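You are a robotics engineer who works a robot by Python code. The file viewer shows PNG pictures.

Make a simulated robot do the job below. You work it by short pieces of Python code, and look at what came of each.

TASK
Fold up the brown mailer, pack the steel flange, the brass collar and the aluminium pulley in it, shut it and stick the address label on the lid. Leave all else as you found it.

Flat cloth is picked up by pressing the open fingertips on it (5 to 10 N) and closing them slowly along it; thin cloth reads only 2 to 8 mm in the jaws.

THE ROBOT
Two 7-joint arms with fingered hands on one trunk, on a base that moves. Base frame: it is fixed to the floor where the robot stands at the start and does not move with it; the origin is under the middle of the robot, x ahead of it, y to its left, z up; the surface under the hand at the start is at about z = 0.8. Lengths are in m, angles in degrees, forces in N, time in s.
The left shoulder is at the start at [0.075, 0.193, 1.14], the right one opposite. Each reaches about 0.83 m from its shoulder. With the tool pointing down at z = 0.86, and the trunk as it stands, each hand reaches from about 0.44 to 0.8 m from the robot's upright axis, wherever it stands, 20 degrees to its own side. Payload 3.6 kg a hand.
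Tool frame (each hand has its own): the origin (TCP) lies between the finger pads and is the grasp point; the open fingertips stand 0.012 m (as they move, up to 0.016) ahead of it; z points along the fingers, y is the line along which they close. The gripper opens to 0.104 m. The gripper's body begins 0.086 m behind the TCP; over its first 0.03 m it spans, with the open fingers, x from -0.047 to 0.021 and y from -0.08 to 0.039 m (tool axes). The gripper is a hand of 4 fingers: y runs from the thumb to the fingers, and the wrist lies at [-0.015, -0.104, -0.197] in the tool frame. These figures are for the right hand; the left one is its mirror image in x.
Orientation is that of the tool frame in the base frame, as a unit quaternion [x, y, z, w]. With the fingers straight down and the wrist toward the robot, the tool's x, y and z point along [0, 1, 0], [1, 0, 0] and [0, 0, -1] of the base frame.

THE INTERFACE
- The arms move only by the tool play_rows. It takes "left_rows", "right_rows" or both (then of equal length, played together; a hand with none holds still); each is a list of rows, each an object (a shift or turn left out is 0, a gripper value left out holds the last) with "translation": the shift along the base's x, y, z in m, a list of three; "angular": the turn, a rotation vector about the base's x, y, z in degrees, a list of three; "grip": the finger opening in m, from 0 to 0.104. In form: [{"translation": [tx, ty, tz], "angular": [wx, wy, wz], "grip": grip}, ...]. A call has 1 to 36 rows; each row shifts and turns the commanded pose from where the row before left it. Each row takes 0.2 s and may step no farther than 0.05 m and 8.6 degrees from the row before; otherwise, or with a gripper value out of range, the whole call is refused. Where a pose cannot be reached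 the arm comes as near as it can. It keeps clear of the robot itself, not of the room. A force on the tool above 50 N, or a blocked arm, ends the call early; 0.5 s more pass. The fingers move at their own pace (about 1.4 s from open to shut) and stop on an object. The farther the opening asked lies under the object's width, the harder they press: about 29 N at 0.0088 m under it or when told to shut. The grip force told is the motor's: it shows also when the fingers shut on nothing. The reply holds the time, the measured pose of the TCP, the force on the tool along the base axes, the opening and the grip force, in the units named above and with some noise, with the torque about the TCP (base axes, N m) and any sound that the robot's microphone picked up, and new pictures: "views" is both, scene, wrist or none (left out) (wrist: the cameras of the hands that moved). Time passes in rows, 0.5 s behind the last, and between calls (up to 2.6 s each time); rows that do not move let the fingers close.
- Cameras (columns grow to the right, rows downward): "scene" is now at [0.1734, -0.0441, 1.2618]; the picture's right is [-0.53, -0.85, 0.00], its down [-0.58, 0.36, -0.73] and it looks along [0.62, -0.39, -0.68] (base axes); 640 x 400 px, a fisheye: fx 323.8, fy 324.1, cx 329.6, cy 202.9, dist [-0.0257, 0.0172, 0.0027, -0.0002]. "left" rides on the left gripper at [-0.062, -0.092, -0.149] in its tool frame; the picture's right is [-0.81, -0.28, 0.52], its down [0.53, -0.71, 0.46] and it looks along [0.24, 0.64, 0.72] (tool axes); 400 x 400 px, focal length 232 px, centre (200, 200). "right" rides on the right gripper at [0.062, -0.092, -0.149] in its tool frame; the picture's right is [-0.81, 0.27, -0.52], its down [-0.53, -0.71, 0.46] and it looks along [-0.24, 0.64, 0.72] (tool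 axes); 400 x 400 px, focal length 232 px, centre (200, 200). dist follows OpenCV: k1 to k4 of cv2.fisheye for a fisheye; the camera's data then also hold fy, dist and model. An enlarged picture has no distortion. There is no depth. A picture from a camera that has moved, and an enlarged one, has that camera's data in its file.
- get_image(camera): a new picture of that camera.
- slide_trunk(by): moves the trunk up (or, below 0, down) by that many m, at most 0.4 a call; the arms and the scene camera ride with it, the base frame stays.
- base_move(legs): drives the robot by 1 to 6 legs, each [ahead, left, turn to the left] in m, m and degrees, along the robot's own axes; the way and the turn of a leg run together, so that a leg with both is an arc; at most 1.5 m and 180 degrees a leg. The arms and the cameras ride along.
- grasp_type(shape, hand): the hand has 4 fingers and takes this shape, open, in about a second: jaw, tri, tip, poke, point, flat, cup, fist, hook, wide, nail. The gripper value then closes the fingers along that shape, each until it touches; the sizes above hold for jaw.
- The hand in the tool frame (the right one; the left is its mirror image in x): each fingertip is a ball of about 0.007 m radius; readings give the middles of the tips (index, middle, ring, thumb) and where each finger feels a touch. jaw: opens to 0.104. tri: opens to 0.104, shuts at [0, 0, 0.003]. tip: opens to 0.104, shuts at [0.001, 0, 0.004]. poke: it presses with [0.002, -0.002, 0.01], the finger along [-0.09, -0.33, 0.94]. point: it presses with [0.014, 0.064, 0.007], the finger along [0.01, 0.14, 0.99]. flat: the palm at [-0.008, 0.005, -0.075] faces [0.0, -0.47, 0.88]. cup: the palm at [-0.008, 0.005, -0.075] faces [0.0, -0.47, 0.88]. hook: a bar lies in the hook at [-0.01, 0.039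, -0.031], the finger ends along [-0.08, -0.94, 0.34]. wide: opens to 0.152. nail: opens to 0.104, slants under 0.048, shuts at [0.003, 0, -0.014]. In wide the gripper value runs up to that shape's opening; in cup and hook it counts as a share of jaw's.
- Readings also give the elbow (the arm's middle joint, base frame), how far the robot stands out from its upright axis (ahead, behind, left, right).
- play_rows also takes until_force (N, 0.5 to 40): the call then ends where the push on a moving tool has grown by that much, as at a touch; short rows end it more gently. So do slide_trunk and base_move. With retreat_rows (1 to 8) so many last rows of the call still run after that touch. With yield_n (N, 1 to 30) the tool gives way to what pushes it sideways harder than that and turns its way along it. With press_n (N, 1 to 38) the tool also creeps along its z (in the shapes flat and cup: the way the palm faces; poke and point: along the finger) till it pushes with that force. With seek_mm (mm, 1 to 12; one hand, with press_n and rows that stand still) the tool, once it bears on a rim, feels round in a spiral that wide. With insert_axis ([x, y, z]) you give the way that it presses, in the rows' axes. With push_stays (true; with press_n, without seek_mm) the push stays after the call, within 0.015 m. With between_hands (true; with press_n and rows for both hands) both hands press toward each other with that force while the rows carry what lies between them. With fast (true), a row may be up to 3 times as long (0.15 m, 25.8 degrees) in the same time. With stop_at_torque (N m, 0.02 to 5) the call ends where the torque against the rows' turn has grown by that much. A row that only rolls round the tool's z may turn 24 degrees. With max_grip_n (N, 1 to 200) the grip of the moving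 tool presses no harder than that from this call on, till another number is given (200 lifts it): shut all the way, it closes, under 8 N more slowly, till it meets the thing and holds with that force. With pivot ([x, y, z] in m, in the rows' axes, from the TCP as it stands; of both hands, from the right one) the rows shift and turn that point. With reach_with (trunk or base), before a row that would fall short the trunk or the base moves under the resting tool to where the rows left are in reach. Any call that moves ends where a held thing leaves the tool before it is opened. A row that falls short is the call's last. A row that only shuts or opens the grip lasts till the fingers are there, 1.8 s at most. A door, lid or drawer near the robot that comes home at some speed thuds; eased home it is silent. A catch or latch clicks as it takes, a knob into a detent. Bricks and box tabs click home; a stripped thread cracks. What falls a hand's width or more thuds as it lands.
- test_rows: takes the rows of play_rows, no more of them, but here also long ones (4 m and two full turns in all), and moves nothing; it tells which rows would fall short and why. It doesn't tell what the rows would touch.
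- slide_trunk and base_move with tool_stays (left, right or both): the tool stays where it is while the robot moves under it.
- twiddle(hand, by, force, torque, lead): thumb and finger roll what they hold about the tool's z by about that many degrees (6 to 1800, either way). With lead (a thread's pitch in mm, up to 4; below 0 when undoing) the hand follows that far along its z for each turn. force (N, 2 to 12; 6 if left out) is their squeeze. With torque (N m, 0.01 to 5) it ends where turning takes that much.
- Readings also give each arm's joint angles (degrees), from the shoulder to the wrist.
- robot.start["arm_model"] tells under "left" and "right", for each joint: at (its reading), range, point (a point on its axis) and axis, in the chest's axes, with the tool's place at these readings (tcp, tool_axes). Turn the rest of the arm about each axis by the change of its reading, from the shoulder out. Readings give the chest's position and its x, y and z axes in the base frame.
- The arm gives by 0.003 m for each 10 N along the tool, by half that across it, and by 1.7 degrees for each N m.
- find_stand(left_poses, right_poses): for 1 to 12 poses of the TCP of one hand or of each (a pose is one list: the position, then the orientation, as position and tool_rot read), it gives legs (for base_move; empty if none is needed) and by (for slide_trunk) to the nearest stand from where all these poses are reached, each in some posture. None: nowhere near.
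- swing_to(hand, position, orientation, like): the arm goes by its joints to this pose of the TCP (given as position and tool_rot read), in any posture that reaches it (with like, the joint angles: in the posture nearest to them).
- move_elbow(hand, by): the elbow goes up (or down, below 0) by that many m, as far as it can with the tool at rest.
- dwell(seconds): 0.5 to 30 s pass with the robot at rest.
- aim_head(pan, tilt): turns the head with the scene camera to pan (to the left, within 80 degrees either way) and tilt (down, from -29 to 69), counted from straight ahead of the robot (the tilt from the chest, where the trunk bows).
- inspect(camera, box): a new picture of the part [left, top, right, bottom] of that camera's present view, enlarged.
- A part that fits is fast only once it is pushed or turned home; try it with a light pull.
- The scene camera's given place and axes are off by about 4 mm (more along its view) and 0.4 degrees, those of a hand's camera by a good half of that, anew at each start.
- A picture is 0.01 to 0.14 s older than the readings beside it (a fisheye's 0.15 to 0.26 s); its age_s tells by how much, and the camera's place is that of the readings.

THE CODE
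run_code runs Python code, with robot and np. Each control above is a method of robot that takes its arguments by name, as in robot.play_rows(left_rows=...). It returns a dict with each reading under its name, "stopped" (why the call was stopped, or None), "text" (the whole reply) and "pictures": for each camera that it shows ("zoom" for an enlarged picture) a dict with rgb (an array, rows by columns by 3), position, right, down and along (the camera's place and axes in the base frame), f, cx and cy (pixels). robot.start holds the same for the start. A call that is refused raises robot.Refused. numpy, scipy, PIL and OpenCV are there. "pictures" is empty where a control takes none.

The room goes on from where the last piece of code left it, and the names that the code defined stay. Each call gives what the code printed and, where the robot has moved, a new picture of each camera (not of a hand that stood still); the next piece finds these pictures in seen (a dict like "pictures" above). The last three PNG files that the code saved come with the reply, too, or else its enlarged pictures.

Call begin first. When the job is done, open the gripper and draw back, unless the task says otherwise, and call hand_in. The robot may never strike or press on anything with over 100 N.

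Request:
begin()

```text
The code runs in /workdir/runs/start0.
t: 0.0
left_position: [0.5821, -0.0047, 1.0073]
left_tool_rot: [0.707, 0.707, 0.0, 0.001]
left_contact_force: [0.3, -0.1, 0.7]
left_torque: [-0.01, 0.03, -0.02]
left_grip_width: 0.1037
left_grip_force: 0.1
left_shape: jaw
left_fingertips: [[-0.0063, 0.0575, 0.0032], [0.0118, 0.0584, 0.0043], [0.0279, 0.0601, -0.0002], [0.0006, -0.0594, 0.0018]]
left_joint angles: [97.7, 9.4, -48.0, 95.7, 29.8, -108.6, 51.9]
left_elbow: [0.3698, 0.2217, 1.0368]
right_position: [0.3702, -0.4244, 0.9869]
right_tool_rot: [0.707, 0.707, 0.0, 0.0]
right_contact_force: [0.1, 0.1, 0.7]
right_torque: [0.01, -0.03, 0.04]
right_grip_width: 0.1035
right_grip_force: 0.1
right_shape: jaw
right_fingertips: [[0.0059, 0.0575, 0.0029], [-0.0102, 0.0593, 0.0041], [-0.0288, 0.0587, -0.0004], [0.0004, -0.0592, 0.0026]]
right_joint angles: [36.3, 146.6, -44.9, 128.4, 13.0, 7.6, 113.4]
right_elbow: [0.07, -0.382, 1.387]
trunk travel left (down, up): [-0.373, 0.163]
robot x, y, heading: [0.0021, 0.0017, 0.0]
stands out: [0.658, 0.267, 0.29, 0.512]
chest position: [0.0577, -0.0005, 1.1505]
chest axes: [[0.8642, 0.0, -0.5031], [0.0, 1.0, 0.0], [0.5031, 0.0, 0.8642]]
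head pan, tilt: [-31.8, 43.0]
at 0 s; pictures: scene, right, left
```

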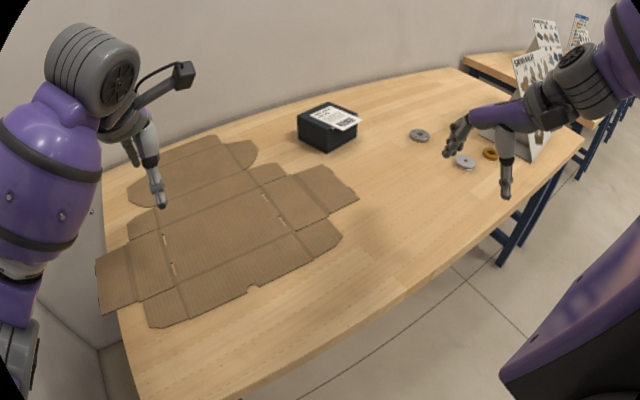

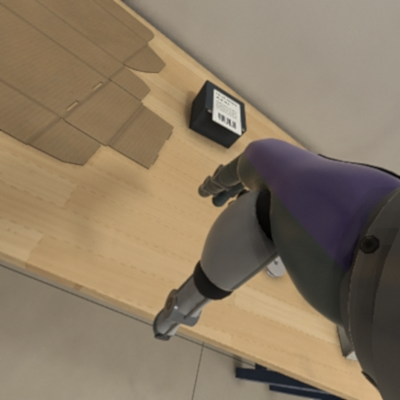

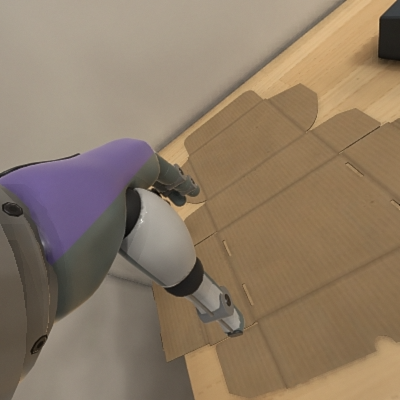

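```python
import numpy as np, cv2, json
from PIL import Image
print(robot.start.keys())
print(robot.start['arm_model'])
for k,v in robot.start['pictures'].items():
    print(k,{a:b for a,b in v.items() if a!='rgb'})
r=robot.inspect(camera='scene',box=[80,110,380,340])
print(r['text'])
print({a:b for a,b in r['pictures']['zoom'].items() if a!='rgb'}, r['pictures']['zoom']['rgb'].shape)
r2=robot.inspect(camera='scene',box=[280,80,380,170])
r3=robot.inspect(camera='scene',box=[390,90,540,200])
```

```text
dict_keys(['stopped', 'text', 't', 'left_position', 'left_tool_rot', 'left_contact_force', 'left_torque', 'left_grip_width', 'left_grip_force', 'left_shape', 'left_fingertips', 'left_joint angles', 'left_elbow', 'right_position', 'right_tool_rot', 'right_contact_force', 'right_torque', 'right_grip_width', 'right_grip_force', 'right_shape', 'right_fingertips', 'right_joint angles', 'right_elbow', 'trunk travel left (down, up)', 'robot x, y, heading', 'stands out', 'chest position', 'chest axes', 'head pan, tilt', 'pictures', 'arm_model'])
{'left': {'at': [97.66, 9.36, -47.95, 95.74, 29.78, -108.63, 51.87], 'range': [[-66.0, 170.0], [-23.0, 147.0], [-147.0, 147.0], [2.0, 144.0], [-164.0, 164.0], [-115.0, 115.0], [-172.0, 172.0]], 'point': [[0.02, 0.1246, 0.0], [0.02, 0.1926, 0.0], [0.1115, 0.2078, 0.0123], [0.326, 0.222, 0.0608], [0.3482, 0.1559, 0.1278], [0.335, 0.0099, 0.2577], [0.3857, 0.0099, 0.2363]], 'axis': [[0.0, -1.0, 0.0], [-0.1332, 0.0, 0.9911], [-0.9779, -0.1627, -0.1315], [0.2069, -0.6608, -0.7214], [0.0675, 0.7453, -0.6633], [-0.3051, -0.6175, -0.7249], [-0.9217, 0.0, 0.3879]], 'slides': [False, False, False, False, False, False, False], 'tcp': [0.5244, -0.0051, 0.1397], 'tool_axes': [[0.0, 1.0, -0.0001], [0.8645, 0.0, 0.5027], [0.5027, -0.0001, -0.8645]]}, 'right':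 {'at': [36.26, 146.61, -44.95, 128.36, 12.95, 7.56, 113.42], 'range': [[-66.0, 170.0], [-23.0, 147.0], [-147.0, 147.0], [2.0, 144.0], [-164.0, 164.0], [-115.0, 115.0], [-172.0, 172.0]], 'point': [[0.02, -0.1246, 0.0], [0.02, -0.1926, 0.0], [-0.0262, -0.2441, 0.063], [-0.1107, -0.3815, 0.2131], [-0.0214, -0.4159, 0.1995], [0.1615, -0.4396, 0.1338], [0.2122, -0.4396, 0.1125]], 'axis': [[0.0, -1.0, 0.0], [-0.8064, 0.0, -0.5914], [-0.4938, -0.5503, 0.6733], [0.3393, 0.591, 0.7319], [0.9343, -0.121, -0.3355], [0.3553, 0.3971, 0.8462], [0.9221, -0.0003, -0.387]], 'slides': [False, False, False, False, False, False, False], 'tcp': [0.3511, -0.4247, 0.016], 'tool_axes': [[0.0004, 1.0, 0.0003], [0.864, -0.0005, 0.5035], [0.5035, 0.0, -0.864]]}}
scene {'position': array([ 0.1734, -0.0441,  1.2618]), 'right': array([-0.5272, -0.8497,  0.    ]), 'down': array([-0.5794,  0.3595, -0.7315]), 'along': array([ 0.6216, -0.3856, -0.6818]), 'f': 323.8, 'cx': 329.6, 'cy': 202.9, 'fy': 324.1, 'dist': array([-0.0257,  0.0172,  0.0027, -0.0002]), 'model': 'fisheye', 'age_s': 0.221}
right {'position': array([ 0.2782, -0.3623,  1.1356]), 'right': array([ 0.2739, -0.8108,  0.5172]), 'down': array([-0.7141, -0.5317, -0.4554]), 'along': array([ 0.6443, -0.2447, -0.7247]), 'f': 232.4, 'cx': 200.0, 'cy': 200.0, 'age_s': 0.029}
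left {'position': array([ 0.4897, -0.0674,  1.156 ]), 'right': array([-0.2746, -0.8104, -0.5175]), 'down': array([-0.7135,  0.5325, -0.4553]), 'along': array([ 0.6446,  0.2442, -0.7244]), 'f': 232.4, 'cx': 200.0, 'cy': 200.0, 'age_s': 0.051}
1.59 times; it has an f, cx and cy of its own
{'position': array([ 0.1734, -0.0441,  1.2618]), 'right': array([-0.5272, -0.8497,  0.    ]), 'down': array([-0.5794,  0.3595, -0.7315]), 'along': array([ 0.6216, -0.3856, -0.6818]), 'f': 514.9, 'cx': 553.4, 'cy': 266.0, 'age_s': 0.221} (640, 640, 3)
at 0 s; pictures: 002_zoom.png, 003_zoom.png, 004_zoom.png
```

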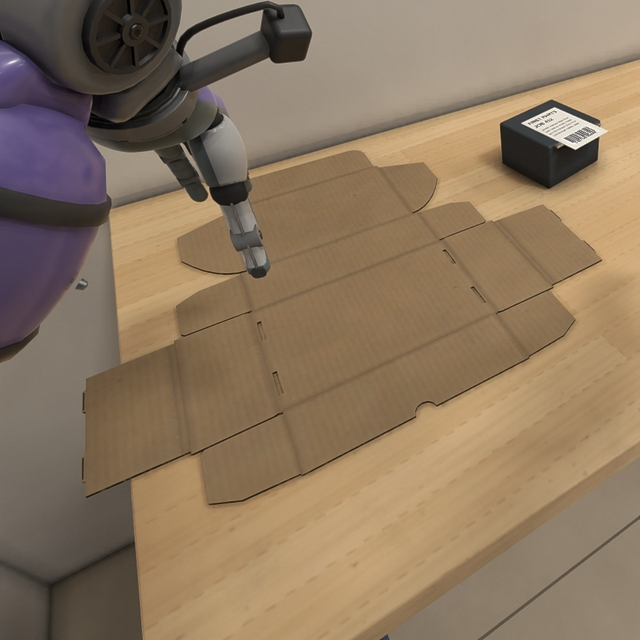

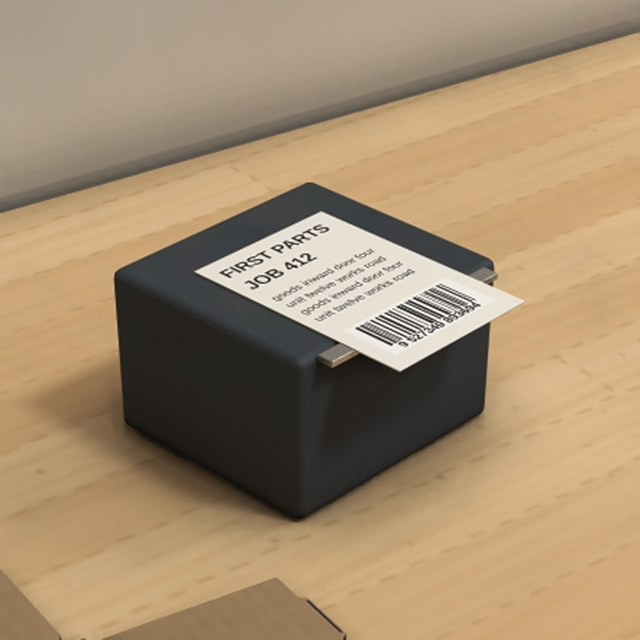

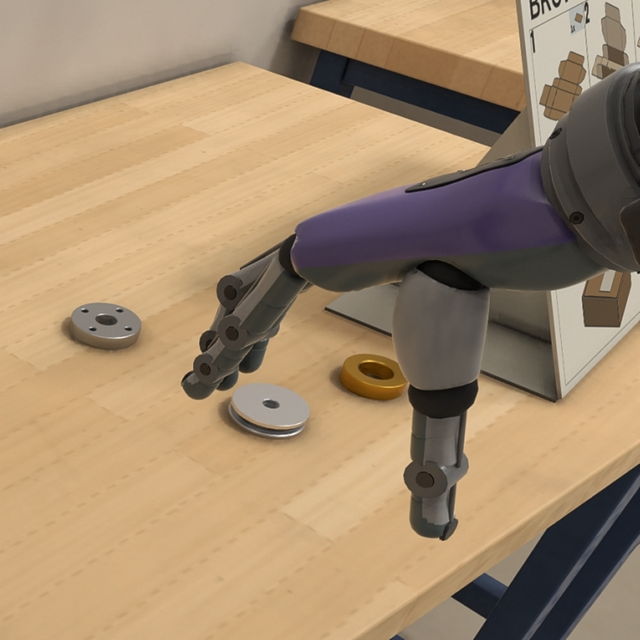

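```python
from scipy.spatial.transform import Rotation as Rot
def ray(cam,u,v):
    x=(u-cam['cx'])/cam['f']; y=(v-cam['cy'])/cam.get('fy',cam['f'])
    if cam.get('model')=='fisheye':
        td=np.hypot(x,y); k=cam['dist']; t=td
        for _ in range(20):
            t=t-(t*(1+k[0]*t**2+k[1]*t**4+k[2]*t**6+k[3]*t**8)-td)/(1+3*k[0]*t**2+5*k[1]*t**4+7*k[2]*t**6+9*k[3]*t**8)
        s=np.sin(t)/td if td>1e-9 else 1
        d=np.array([x*s,y*s,np.cos(t)])
    else: d=np.array([x,y,1.])
    w=d[0]*np.array(cam['right'])+d[1]*np.array(cam['down'])+d[2]*np.array(cam['along'])
    return w/np.linalg.norm(w)
def onz(cam,u,v,z=0.8):
    d=ray(cam,u,v); p=np.array(cam['position']); return p+d*(z-p[2])/d[2]
def proj(cam,P):
    q=np.array(P)-np.array(cam['position']); x,y,z=q@cam['right'],q@cam['down'],q@cam['along']
    if cam.get('model')=='fisheye':
        r=np.hypot(x,y); t=np.arctan2(r,z); k=cam['dist']; td=t*(1+k[0]*t**2+k[1]*t**4+k[2]*t**6+k[3]*t**8)
        return np.array([cam['cx']+cam['f']*td*x/max(r,1e-9),cam['cy']+cam['fy']*td*y/max(r,1e-9)])
    return np.array([cam['cx']+cam['f']*x/z,cam['cy']+cam['f']*y/z])
def tri(obs):
    A=np.zeros((3,3));b=np.zeros(3)
    for c,u,v in obs:
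        d=ray(c,u,v);M=np.eye(3)-np.outer(d,d);A+=M;b+=M@np.array(c['position'])
    P=np.linalg.solve(A,b)
    return P,[np.round(proj(c,P)-[u,v],1) for c,u,v in obs]
np.set_printoptions(precision=4,suppress=True,linewidth=150)
Z0=r['pictures']['zoom']; ZL=r2['pictures']['zoom']; ZP=r3['pictures']['zoom']
S0=robot.start['pictures']['scene'];L0=robot.start['pictures']['left'];R0=robot.start['pictures']['right']
for n,(u,v) in dict(bFL=(283,413),bFR=(496,313),bBR=(442,238),bBL=(253,311),fwL=(301,474),fwR=(529,356),sideLo=(87,496),sideLo2=(86,378),sideRo=(601,261),sideRo2=(543,205),lidFL=(222,215),lidFR=(381,168),tabR=(366,152),tblcorner=(140,639),tb2=(108,210)).items():
    print(n,onz(Z0,u,v))
for n,(u,v) in dict(flange=(105,322),pulley=(270,405),collar=(375,370),stand=(556,400)).items(): print(n,onz(ZP,u,v,0.81))
a=robot.aim_head(pan=-60,tilt=25)
print(a['text'])
```

```text
bFL [0.5535 0.0405 0.8   ]
bFR [ 0.5605 -0.2033  0.8   ]
bBR [ 0.7252 -0.2033  0.8   ]
bBL [0.7174 0.0436 0.8   ]
fwL [0.4786 0.0391 0.8   ]
fwR [ 0.4844 -0.2052  0.8   ]
sideLo [0.5582 0.2053 0.8   ]
sideLo2 [0.7084 0.2107 0.8   ]
sideRo [ 0.5694 -0.3642  0.8   ]
sideRo2 [ 0.7173 -0.363   0.8   ]
lidFL [0.9451 0.0511 0.8   ]
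lidFR [ 0.9466 -0.1884  0.8   ]
tabR [ 1.01   -0.1826  0.8   ]
tblcorner [0.4117 0.1682 0.8   ]
tb2 [1.0481 0.1938 0.8   ]
flange [ 0.6897 -0.6614  0.81  ]
pulley [ 0.535  -0.6822  0.81  ]
collar [ 0.5235 -0.7912  0.81  ]
stand [ 0.4247 -0.8724  0.81  ]
t: 1.3
left_position: [0.5821, -0.0047, 1.0073]
left_tool_rot: [0.707, 0.707, 0.0, 0.001]
left_contact_force: [-0.2, -0.4, -0.7]
left_torque: [-0.02, -0.02, -0.01]
left_grip_width: 0.1037
left_grip_force: 0.1
left_shape: jaw
left_fingertips: [[-0.0063, 0.0575, 0.0032], [0.0118, 0.0584, 0.0043], [0.0279, 0.0601, -0.0002], [0.0006, -0.0594, 0.0018]]
left_joint angles: [97.7, 9.4, -48.0, 95.7, 29.8, -108.6, 51.9]
left_elbow: [0.3698, 0.2217, 1.0368]
right_position: [0.3702, -0.4243, 0.9868]
right_tool_rot: [0.707, 0.707, 0.0, 0.0]
right_contact_force: [0.1, 0.4, -0.4]
right_torque: [-0.01, -0.02, 0.01]
right_grip_width: 0.1035
right_grip_force: 0.0
right_shape: jaw
right_fingertips: [[0.0059, 0.0575, 0.0029], [-0.0102, 0.0593, 0.0041], [-0.0288, 0.0587, -0.0004], [0.0004, -0.0592, 0.0026]]
right_joint angles: [36.3, 146.6, -44.9, 128.4, 13.0, 7.6, 113.4]
right_elbow: [0.07, -0.382, 1.387]
trunk travel left (down, up): [-0.373, 0.163]
robot x, y, heading: [0.0021, 0.0017, 0.0]
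stands out: [0.658, 0.267, 0.29, 0.512]
chest position: [0.0576, -0.0005, 1.1505]
chest axes: [[0.8642, 0.0, -0.5031], [0.0, 1.0, 0.0], [0.5031, 0.0, 0.8642]]
head pan, tilt: [-60.0, 25.1]
at 1 s; pictures: scene
```

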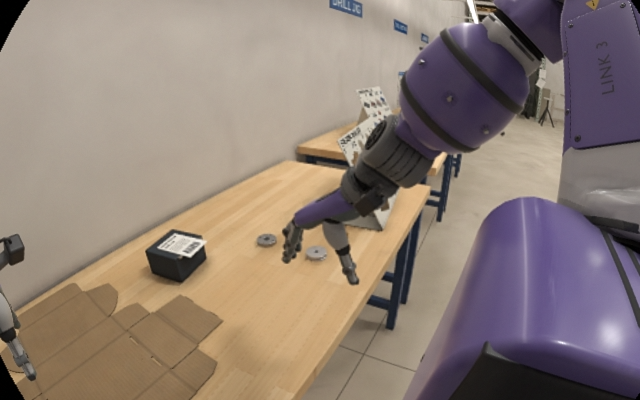

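```python
ST={}
def upd(r):
    ST.update({k:v for k,v in r.items() if k not in('pictures','text')}); return r
upd(a)
def pos(h): return np.array(ST[h+'_position'])
def rot(h): return Rot.from_quat(ST[h+'_tool_rot'])
DOWN=Rot.from_matrix(np.array([[0,1,0],[1,0,0],[0,0,-1]]).T)
def Rz(d): return Rot.from_euler('z',d,degrees=True)
def Rx(d): return Rot.from_euler('x',d,degrees=True)
def Ry(d): return Rot.from_euler('y',d,degrees=True)
def mkrows(p0,R0,p1,R1,step=0.04,astep=8,grip=None,n=None):
    d=np.array(p1)-p0; w=(R1*R0.inv()).as_rotvec(degrees=True)
    if n is None: n=max(1,int(np.ceil(np.linalg.norm(d)/step)),int(np.ceil(np.linalg.norm(w)/astep)))
    rows=[{'translation':(d/n).tolist(),'angular':(w/n).tolist()} for _ in range(n)]
    if grip is not None:
        for x in rows: x['grip']=grip
    return rows
def brief(r,hs=('left','right')):
    for h in hs:
        print(h,'p',np.array(r[h+'_position']),'F',r[h+'_contact_force'],'w',r[h+'_grip_width'],'gF',r[h+'_grip_force'],'J',r[h+'_joint angles'])
    if r.get('stopped'): print('STOPPED',r['stopped'])
    known=set(r.keys())
    for line in r['text'].split('\n'):
        k=line.split(':')[0]
        if k not in KNOWN: print('  >>',line)
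KNOWN=set(robot.start.keys())
def move(h,p=None,R=None,step=0.04,astep=8,grip=None,quiet=False,**kw):
    p=pos(h) if p is None else np.array(p,float); R=rot(h) if R is None else R
    rows=mkrows(pos(h),rot(h),p,R,step,astep,grip)
    for i in range(0,len(rows),36):
        r=upd(robot.play_rows(**{h+'_rows':rows[i:i+36]},**kw))
        if r.get('stopped'): break
    if not quiet or r.get('stopped'):
        brief(r,[h]); print('   err',np.round(pos(h)-p,4),round(np.degrees((rot(h)*R.inv()).magnitude()),1))
    return r
def save(name,rgb): Image.fromarray(np.asarray(rgb).astype(np.uint8)).save(name)
r=move('right',[0.5,-0.3,1.0])
a=robot.aim_head(pan=-65,tilt=20)
z=robot.inspect(camera='scene',box=[280,90,420,270])
```

```text
right p [ 0.4226 -0.3771  0.9918] F [-0.1, -0.1, -0.2] w 0.1037 gF 0.0 J [27.6, 146.6, -29.4, 127.1, -37.1, 4.4, 173.6]
  >> right hand out of reach, approached as far as the arm can: row 3 (row 3: joint 2, 7 at its end (1 is at the shoulder); short by 0.036 m and 1.0 degrees)
  >> right joints allow a turn about the tool's z of: [0.0, -360.0]
   err [-0.0774 -0.0771 -0.0082] 0.8
at 4 s; pictures: scene, right, 009_zoom.png
```

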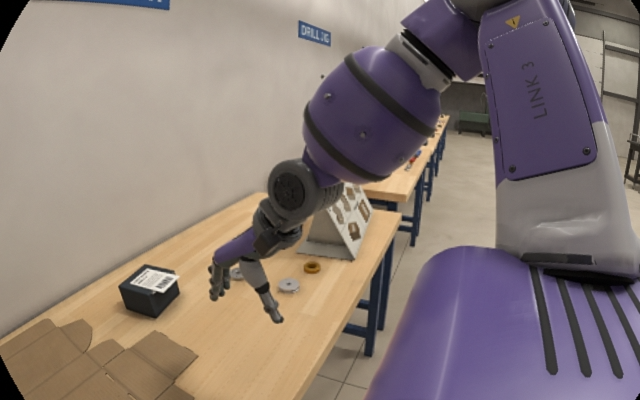

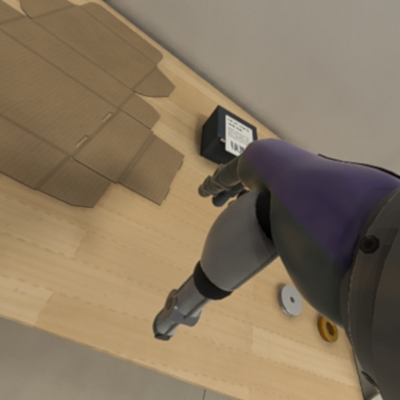

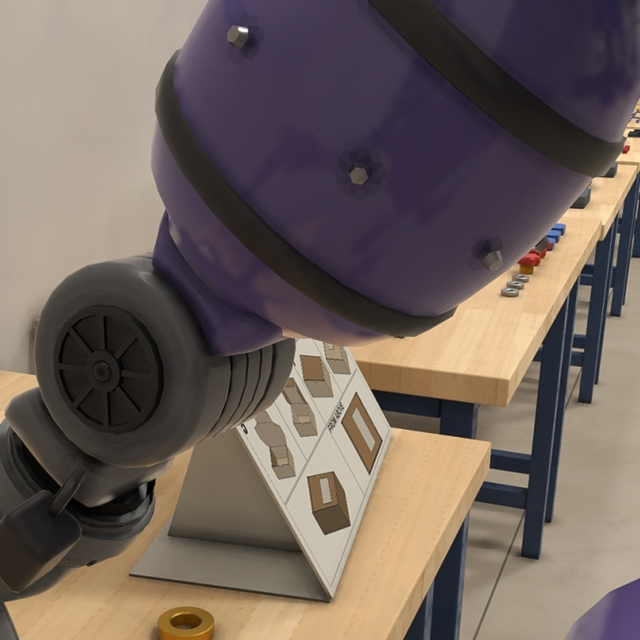

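```python
from scipy.optimize import least_squares
AM=robot.start['arm_model']
def chest(st=None):
    st=st or ST
    return np.array(st['chest position']), np.array(st['chest axes']).T
def fk(h,q,ch=None,pts=False):
    m=AM[h]; Rm=np.eye(3); t=np.zeros(3); P=[]
    for i in range(7):
        ax=np.array(m['axis'][i]); ax=ax/np.linalg.norm(ax); p=np.array(m['point'][i])
        P.append(Rm@p+t)
        Ri=cv2.Rodrigues(ax*np.radians(q[i]-m['at'][i]))[0]
        t=t+Rm@(p-Ri@p); Rm=Rm@Ri
    p=Rm@np.array(m['tcp'])+t; R=Rm@np.array(m['tool_axes']).T
    c,C=ch or chest()
    if pts: return c+C@p, C@R, [c+C@x for x in P]
    return c+C@p, C@R
for h in('left','right'):
    p,R,P=fk(h,ST[h+'_joint angles'],pts=True); print(p,pos(h)); print(R.round(2)); print(np.array(P)); print(ST[h+'_elbow'])
def ik(h,p,R,q0,ch=None,wq=0.0005):
    rg=np.array(AM[h]['range']); Rm=R.as_matrix(); q0=np.clip(np.array(q0,float),rg[:,0]+1.01,rg[:,1]-1.01)
    def f(q):
        a,B=fk(h,q,ch)
        return np.r_[(a-p)*10,cv2.Rodrigues(B@Rm.T)[0].ravel()*2,wq*(q-q0)/10]
    s=least_squares(f,q0,bounds=(rg[:,0]+1,rg[:,1]-1),max_nfev=60)
    e=f(s.x); return s.x,np.linalg.norm(e[:3])/10,np.degrees(np.linalg.norm(e[3:6])/2)
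def iks(h,p,R,n=25,ch=None,seed=0):
    rg=np.array(AM[h]['range']); rs=np.random.RandomState(seed); out=[]
    for i in range(n):
        q0=rg[:,0]+(rg[:,1]-rg[:,0])*(0.15+0.7*rs.rand(7))
        q,e,ea=ik(h,np.array(p),R,q0,ch)
        if e<0.002 and ea<1:
            mg=np.min(np.minimum(q-rg[:,0],rg[:,1]-q)); out.append((mg,q,fk(h,q,ch,True)[2][3]))
    out.sort(key=lambda x:-x[0]); return out
import time;t=time.time()
for o in iks('right',[0.55,-0.25,1.0],DOWN): print(round(o[0]),o[1].round(0),o[2].round(2))
print(time.time()-t)
```

```text
[ 0.5814 -0.0052  1.0077] [ 0.582  -0.0047  1.0075]
[[-0.  1. -0.]
 [ 1.  0. -0.]
 [-0. -0. -1.]]
[[0.0748 0.1241 1.1403]
 [0.0748 0.1921 1.1403]
 [0.1601 0.2074 1.105 ]
 [0.3699 0.2217 1.0392]
 [0.4228 0.1557 1.0859]
 [0.477  0.0099 1.2049]
 [0.51   0.0099 1.1609]]
[0.3733, 0.2237, 1.036]
[ 0.4225 -0.3775  0.9925] [ 0.4226 -0.3771  0.9918]
[[-0.01  1.    0.  ]
 [ 1.    0.01  0.01]
 [ 0.01  0.   -1.  ]]
[[ 0.0748 -0.1251  1.1403]
 [ 0.0748 -0.1931  1.1403]
 [ 0.0783 -0.2446  1.2184]
 [ 0.1117 -0.3768  1.3915]
 [ 0.1886 -0.3963  1.3363]
 [ 0.3181 -0.3953  1.1895]
 [ 0.3512 -0.3946  1.1456]]
[0.1141, -0.3758, 1.3932]
30 [ 101.   60.  -55.  113. -119.   85. -134.] [ 0.25 -0.45  1.1 ]
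29 [-29. 118.  63. 113.  73. -61.  56.] [ 0.23 -0.46  1.22]
29 [ 99.  59. -52. 113.  60. -86.  45.] [ 0.25 -0.45  1.09]
27 [  95.   58.  -48.  113. -122.   88. -136.] [ 0.25 -0.45  1.08]
22 [ 89.  54. -38. 113.  55. -93.  40.] [ 0.26 -0.43  1.06]
21 [ 88.  53. -37. 113.  54. -94.  40.] [ 0.26 -0.43  1.05]
21 [ 88.  53. -36. 113.  54. -94.  40.] [ 0.26 -0.43  1.05]
20 [ 86.  51. -34. 113.  53. -95.  39.] [ 0.26 -0.43  1.04]
15 [ -5. 132.  28. 113.  82. -41.  62.] [ 0.22 -0.41  1.31]
13 [  81.   45.  -24.  113.   47. -102.   33.] [ 0.27 -0.4   1.01]
12 [ -3. 135.  24. 113.  83. -38.  62.] [ 0.22 -0.41  1.32]
7 [  -0.  140.   19.  113.  -94.   32. -117.] [ 0.22 -0.39  1.34]
5 [  76.   34.  -12.  113.   37. -110.   24.] [ 0.28 -0.36  0.98]
2 [  75.   30.   -9.  113.   34. -113.   20.] [ 0.29 -0.34  0.97]
1 [  75.   28.   -7.  113.   31. -114.   18.] [ 0.29 -0.34  0.96]
1 [  86.  -22.   34.  113.  -31. -114.  -43.] [ 0.33 -0.09  0.99]
1 [  86.  -22.   34.  113.  -31. -114.  -43.] [ 0.33 -0.09  0.99]
1 [ 86. -22.  33. 113. 149. 114. 138.] [ 0.33 -0.09  0.99]
1 [ 86. -22.  33. 113. 149. 114. 138.] [ 0.33 -0.09  0.99]
1 [  75.   28.   -7.  113.   31. -114.   18.] [ 0.29 -0.33  0.96]
2.8255717754364014
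at 4 s; pictures: none, as the robot has not moved
```

```python
def swing(h,p,R,like=None):
    kw={} if like is None else {'like':[float(x) for x in like]}
    r=upd(robot.swing_to(hand=h,position=[float(x) for x in p],orientation=R.as_quat().tolist(),**kw)); brief(r,[h]); return r
try:
    r=swing('right',[0.55,-0.25,1.03],DOWN,[99,59,-52,113,60,-86,45])
except robot.Refused as e: print(e)
a=robot.aim_head(pan=-65,tilt=20)
z=robot.inspect(camera='scene',box=[280,130,400,270])
```

```text
right p [ 0.5494 -0.2501  1.0304] F [0.0, -1.0, -0.2] w 0.1037 gF 0.1 J [102.5, 58.1, -50.9, 111.4, 62.4, -89.7, 43.7]
at 8 s; pictures: scene, right, 013_zoom.png
```

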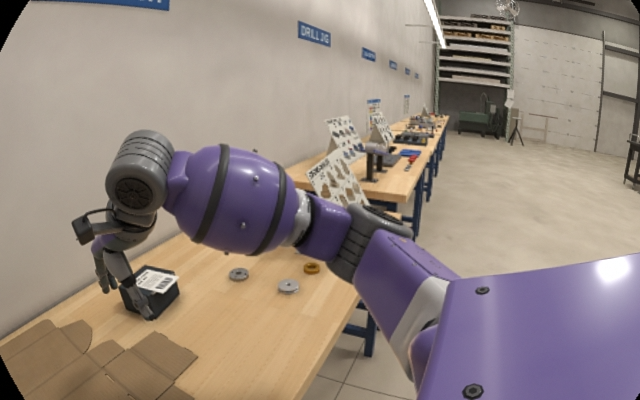

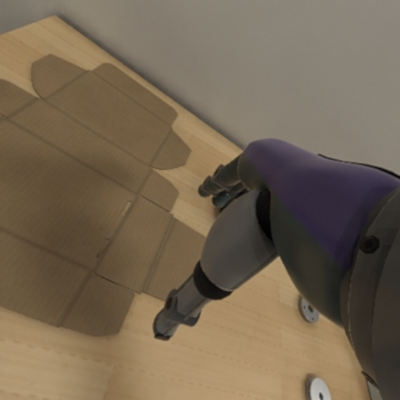

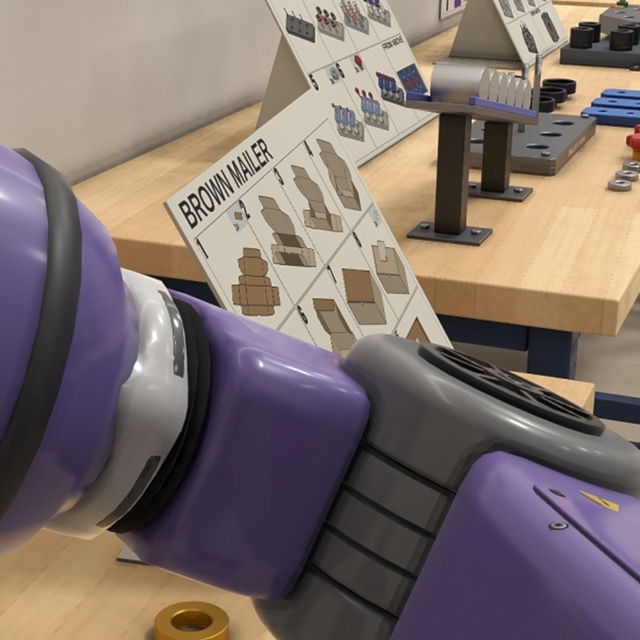

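```python
r=upd(robot.base_move(legs=[[-0.3,0,0],[0,-0.85,0]])); brief(r); print(r['robot x, y, heading'])
a=upd(robot.aim_head(pan=-12,tilt=22))
```

```text
left p [ 0.2835 -0.8337  1.0066] F [0.2, -0.2, -0.2] w 0.1037 gF 0.0 J [97.4, 9.4, -48.0, 95.7, 29.7, -108.5, 51.9]
right p [ 0.2524 -1.0789  1.0301] F [-0.3, -0.3, 0.4] w 0.1037 gF 0.1 J [102.4, 58.2, -50.9, 111.4, 62.4, -89.6, 43.8]
[-0.3014, -0.8275, 0.1]
at 19 s; pictures: scene, right, left
```

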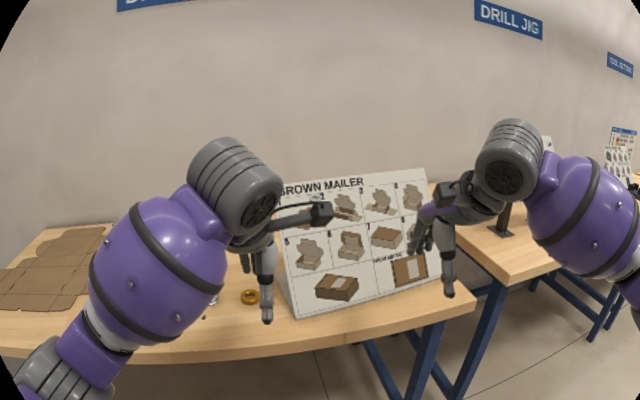

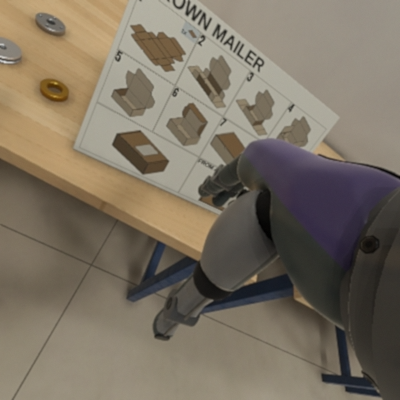

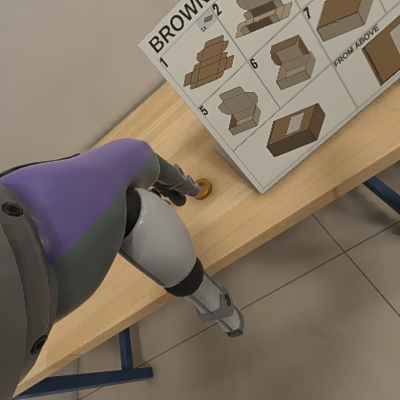

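```python
move('left',pos('left')+[0,0.2,0]); move('right',pos('right')+[0,-0.12,0])
z=robot.inspect(camera='scene',box=[270,165,440,325])
z=robot.inspect(camera='scene',box=[275,180,365,275])
z=robot.inspect(camera='scene',box=[350,175,440,295])
```

```text
left p [ 0.282  -0.6332  1.0051] F [0.6, -1.5, 0.7] w 0.1037 gF 0.0 J [90.1, 38.5, -35.5, 106.4, 45.0, -100.8, 38.6]
  >> left joints allow a turn about the tool's z of: [120.0, -140.0]
   err [-0.0015  0.0002 -0.0015] 0.2
right p [ 0.2518 -1.1988  1.029 ] F [0.3, -0.7, 0.0] w 0.1037 gF 0.0 J [97.3, 70.6, -45.3, 101.2, 70.9, -80.2, 25.0]
  >> right joints allow a turn about the tool's z of: [150.0, -100.0]
   err [-0.0005 -0.     -0.0011] 0.0
at 21 s; pictures: scene, right, left, 020_zoom.png, 021_zoom.png, 022_zoom.png
```

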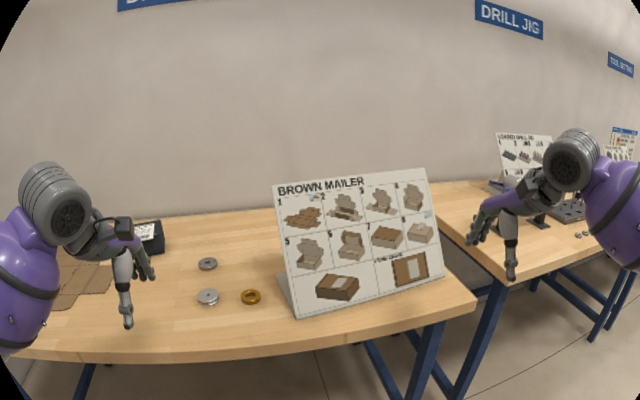

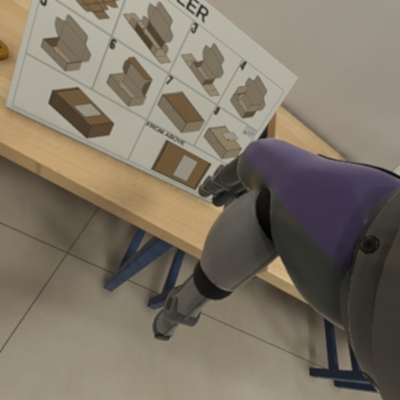

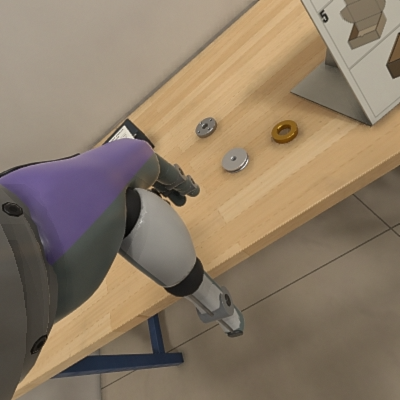

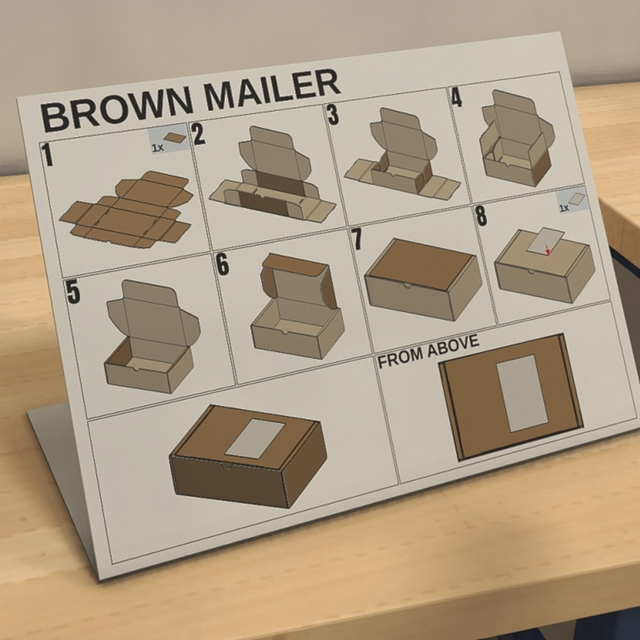

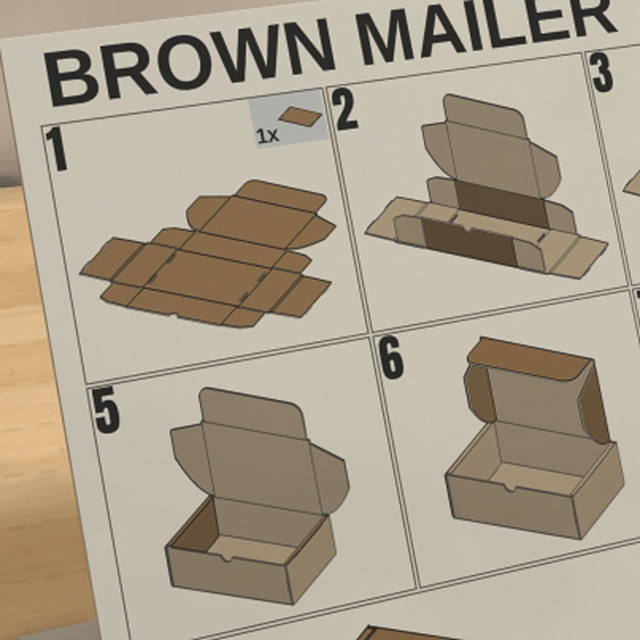

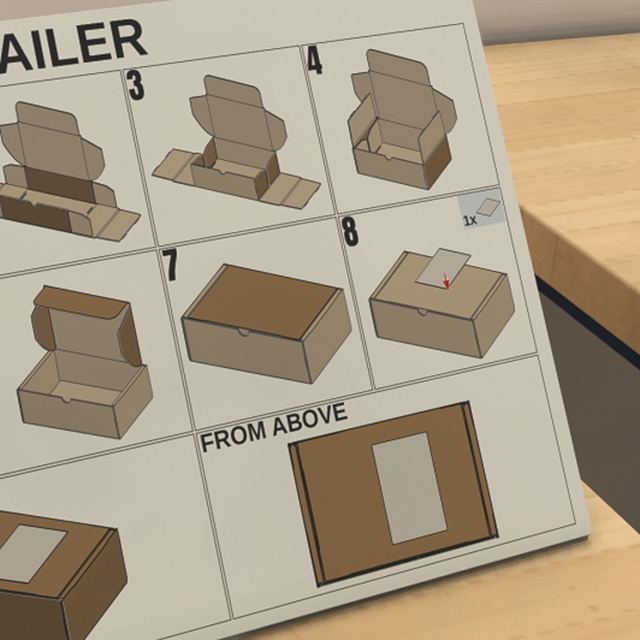

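```python
z=robot.inspect(camera='scene',box=[360,180,435,225])
z=robot.inspect(camera='scene',box=[300,250,440,310])
ZP2=robot.inspect(camera='scene',box=[185,240,275,320])['pictures']['zoom']
```

```text
at 21 s; pictures: 024_zoom.png, 025_zoom.png, 026_zoom.png
```

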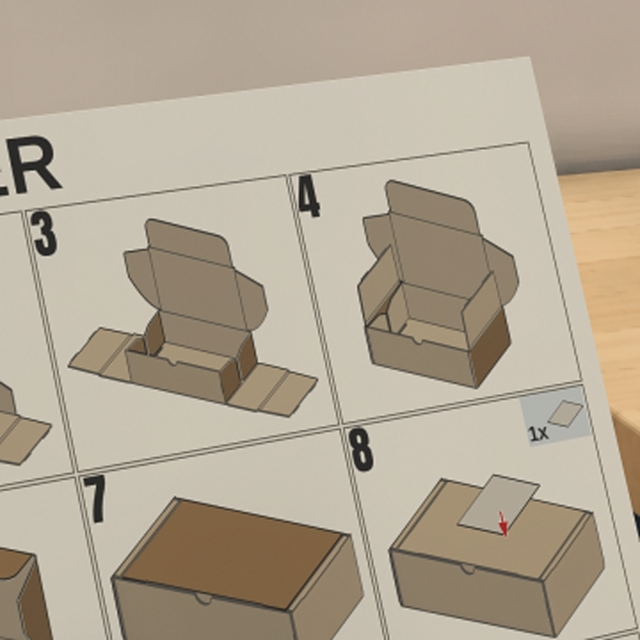

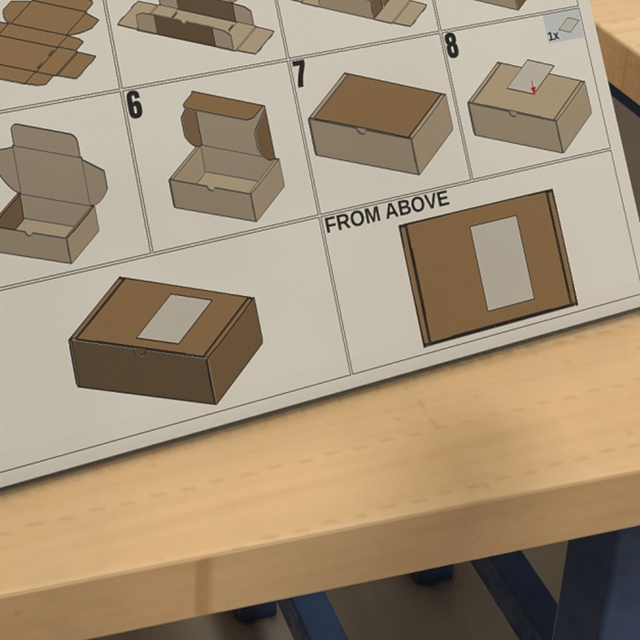

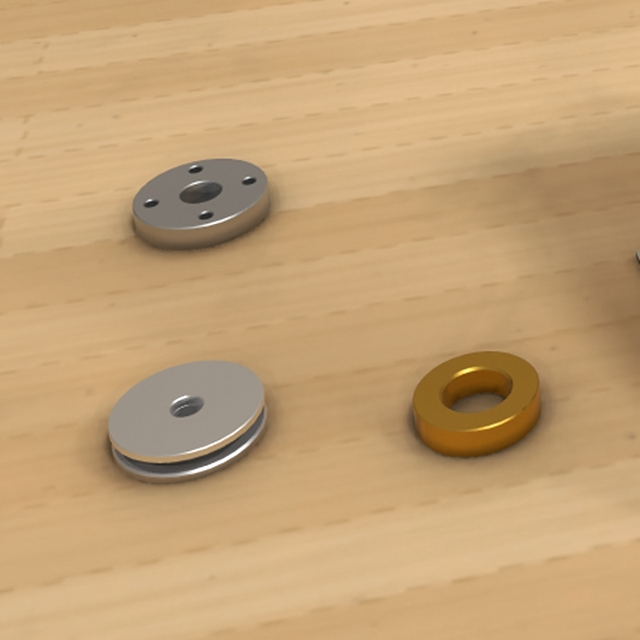

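```python
print(tri([(ZP,105,319),(ZP2,201,192)]));print(tri([(ZP,271,404),(ZP2,187,406)]));print(tri([(ZP,375,369),(ZP2,477,389)]))
x,y,hd=ST['robot x, y, heading']
r=upd(robot.base_move(legs=[[0,-0.08-y,0]])); print(r['robot x, y, heading'])
move('right',pos('right')+[0,0.05,0])
a=upd(robot.aim_head(pan=0,tilt=35))
```

```text
(array([ 0.6908, -0.6615,  0.8131]), [array([-0.1, -0.9]), array([-0.3,  1.5])])
(array([ 0.5339, -0.6799,  0.8139]), [array([-0.3, -1.7]), array([-0.7,  3.4])])
(array([ 0.5228, -0.7881,  0.8133]), [array([-0.2, -1. ]), array([-0.4,  2.1])])
[-0.2948, -0.0753, -0.4]
right p [ 0.2486 -0.3994  1.0297] F [-0.5, -0.8, -1.0] w 0.1037 gF 0.1 J [98.3, 66.0, -46.1, 107.2, 66.7, -84.7, 33.6]
  >> right joints allow a turn about the tool's z of: [150.0, -110.0]
   err [-0.0017  0.0004 -0.0001] 0.1
at 30 s; pictures: scene, right, left
```

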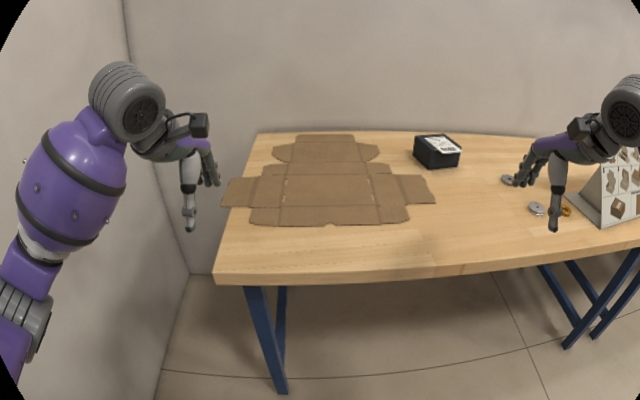

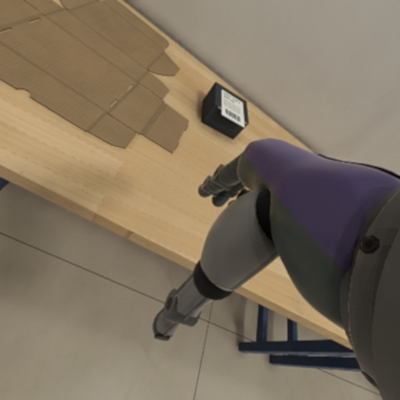

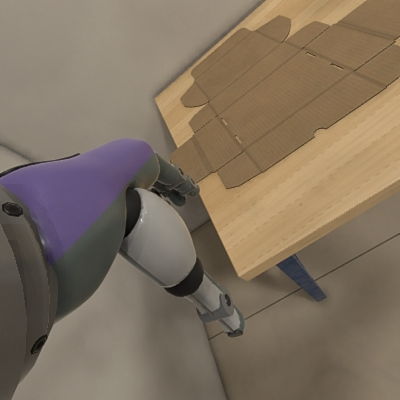

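```python
S1=seen['scene']
for n,(u,v,z) in dict(corner=(190,273,0),wl=(153,398,0),tFL=(214,277,.8),tBL=(258,132,.8),tF=(450,262,.8),tB=(450,134,.8),leg=(282,393,0)).items(): print(n,onz(S1,u,v,z))
print(ST['stands out'],ST['left_elbow'])
Z1=robot.inspect(camera='scene',box=[210,120,450,290])['pictures']['zoom']
```

```text
corner [1.0377 0.6968 0.    ]
wl [0.2798 0.6686 0.    ]
tFL [0.3126 0.1536 0.8   ]
tBL [1.0605 0.1946 0.8   ]
tF [ 0.351  -0.3382  0.8   ]
tB [ 1.058  -0.5762  0.8   ]
leg [0.3837 0.1103 0.    ]
[0.657, 0.266, 0.452, 0.544] [0.0142, 0.2955, 1.0359]
at 30 s; pictures: 031_zoom.png
```

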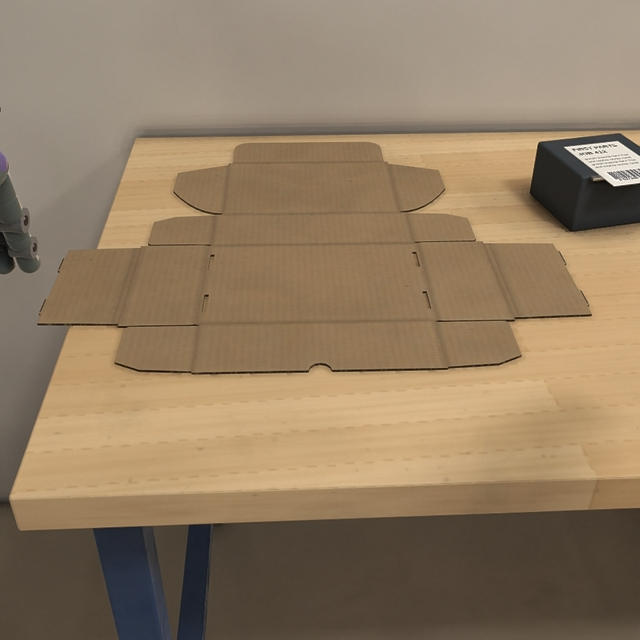

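```python
r=upd(robot.base_move(legs=[[0.295,0,0.4]])); print(r['robot x, y, heading']); brief(r)
a=upd(robot.aim_head(pan=0,tilt=42))
Z2=robot.inspect(camera='scene',box=[170,90,490,300])['pictures']['zoom']
```

```text
[-0.0031, -0.0779, 0.4]
left p [0.5722 0.1207 1.0057] F [-0.4, 0.5, 0.2] w 0.1037 gF 0.2 J [90.2, 38.5, -35.6, 106.4, 44.9, -100.9, 38.6]
right p [ 0.5419 -0.394   1.03  ] F [0.0, 0.0, -0.1] w 0.1037 gF 0.0 J [98.3, 66.0, -46.0, 107.1, 66.8, -84.6, 33.5]
at 34 s; pictures: scene, right, left, 034_zoom.png
```

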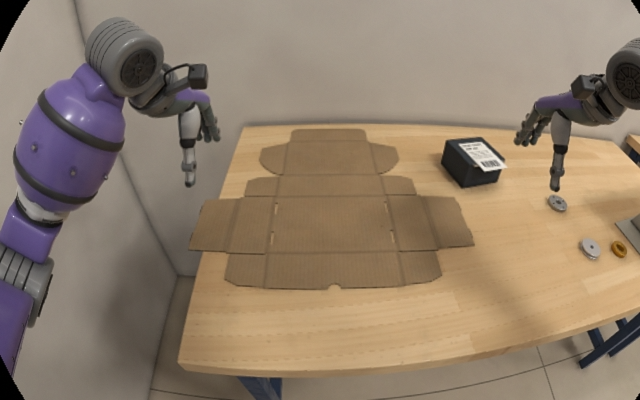

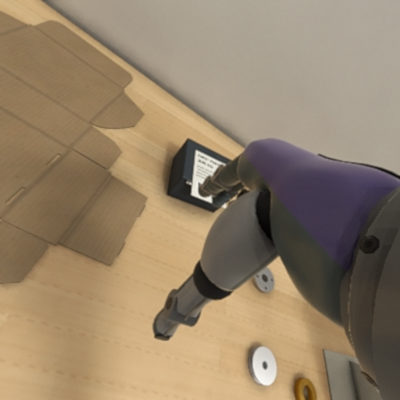

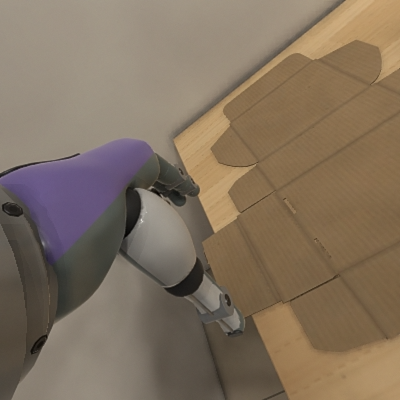

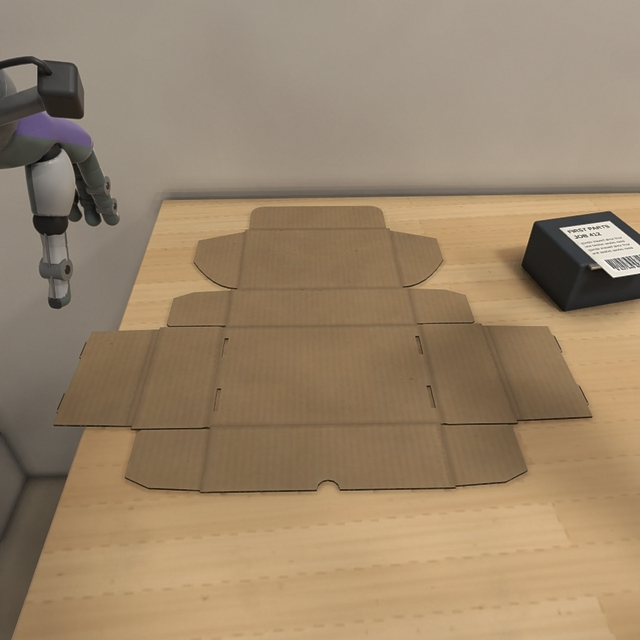

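```python
def projN(cam,P):
    q=P-np.array(cam['position']); x,y,z=q@cam['right'],q@cam['down'],q@cam['along']
    if cam.get('model')=='fisheye':
        r=np.hypot(x,y); t=np.arctan2(r,z); k=cam['dist']; td=t*(1+k[0]*t**2+k[1]*t**4+k[2]*t**6+k[3]*t**8)
        return cam['cx']+cam['f']*td*x/np.maximum(r,1e-9),cam['cy']+cam['fy']*td*y/np.maximum(r,1e-9)
    return cam['cx']+cam['f']*x/z,cam['cy']+cam['f']*y/z
def ortho(cams,xr,yr,z=0.803,res=0.0006,grid=0.05,name='ortho.png'):
    xs=np.arange(xr[1],xr[0],-res); ys=np.arange(yr[1],yr[0],-res)
    X,Y=np.meshgrid(xs,ys,indexing='ij'); P=np.stack([X,Y,np.full_like(X,z)],-1)
    out=np.zeros(X.shape+(3,),np.uint8)
    for cam in cams:
        u,v=projN(cam,P); im=np.ascontiguousarray(cam['rgb']).astype(np.uint8)
        o=cv2.remap(im,u.astype(np.float32),v.astype(np.float32),cv2.INTER_CUBIC)
        m=(u>1)&(v>1)&(u<im.shape[1]-2)&(v<im.shape[0]-2); out[m]=o[m]
    for gx in np.arange(np.ceil(xr[0]/grid)*grid,xr[1],grid):
        i=int(round((xr[1]-gx)/res)); cv2.putText(out,'%.2f'%gx,(0,i-2),0,0.4,(0,0,255),1)
        for gy in np.arange(np.ceil(yr[0]/grid)*grid,yr[1],grid):
            j=int(round((yr[1]-gy)/res)); cv2.drawMarker(out,(j,i),(0,0,255),cv2.MARKER_CROSS,6,1)
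    for gy in np.arange(np.ceil(yr[0]/grid)*grid,yr[1],grid):
        j=int(round((yr[1]-gy)/res)); cv2.putText(out,'%.2f'%gy,(j-15,10),0,0.4,(0,0,255),1)
    save(name,out); return out
def zoom(box,cam='scene'): return robot.inspect(camera=cam,box=[int(b) for b in box])['pictures']['zoom']
zs=[zoom(b) for b in ([180,180,310,300],[270,180,400,300],[360,180,490,300],[240,115,340,205],[320,115,420,205])]
o=ortho([Z2]+zs,(0.44,1.06),(-0.40,0.24),res=0.0005)
```

```text
at 34 s; pictures: ortho.png
```

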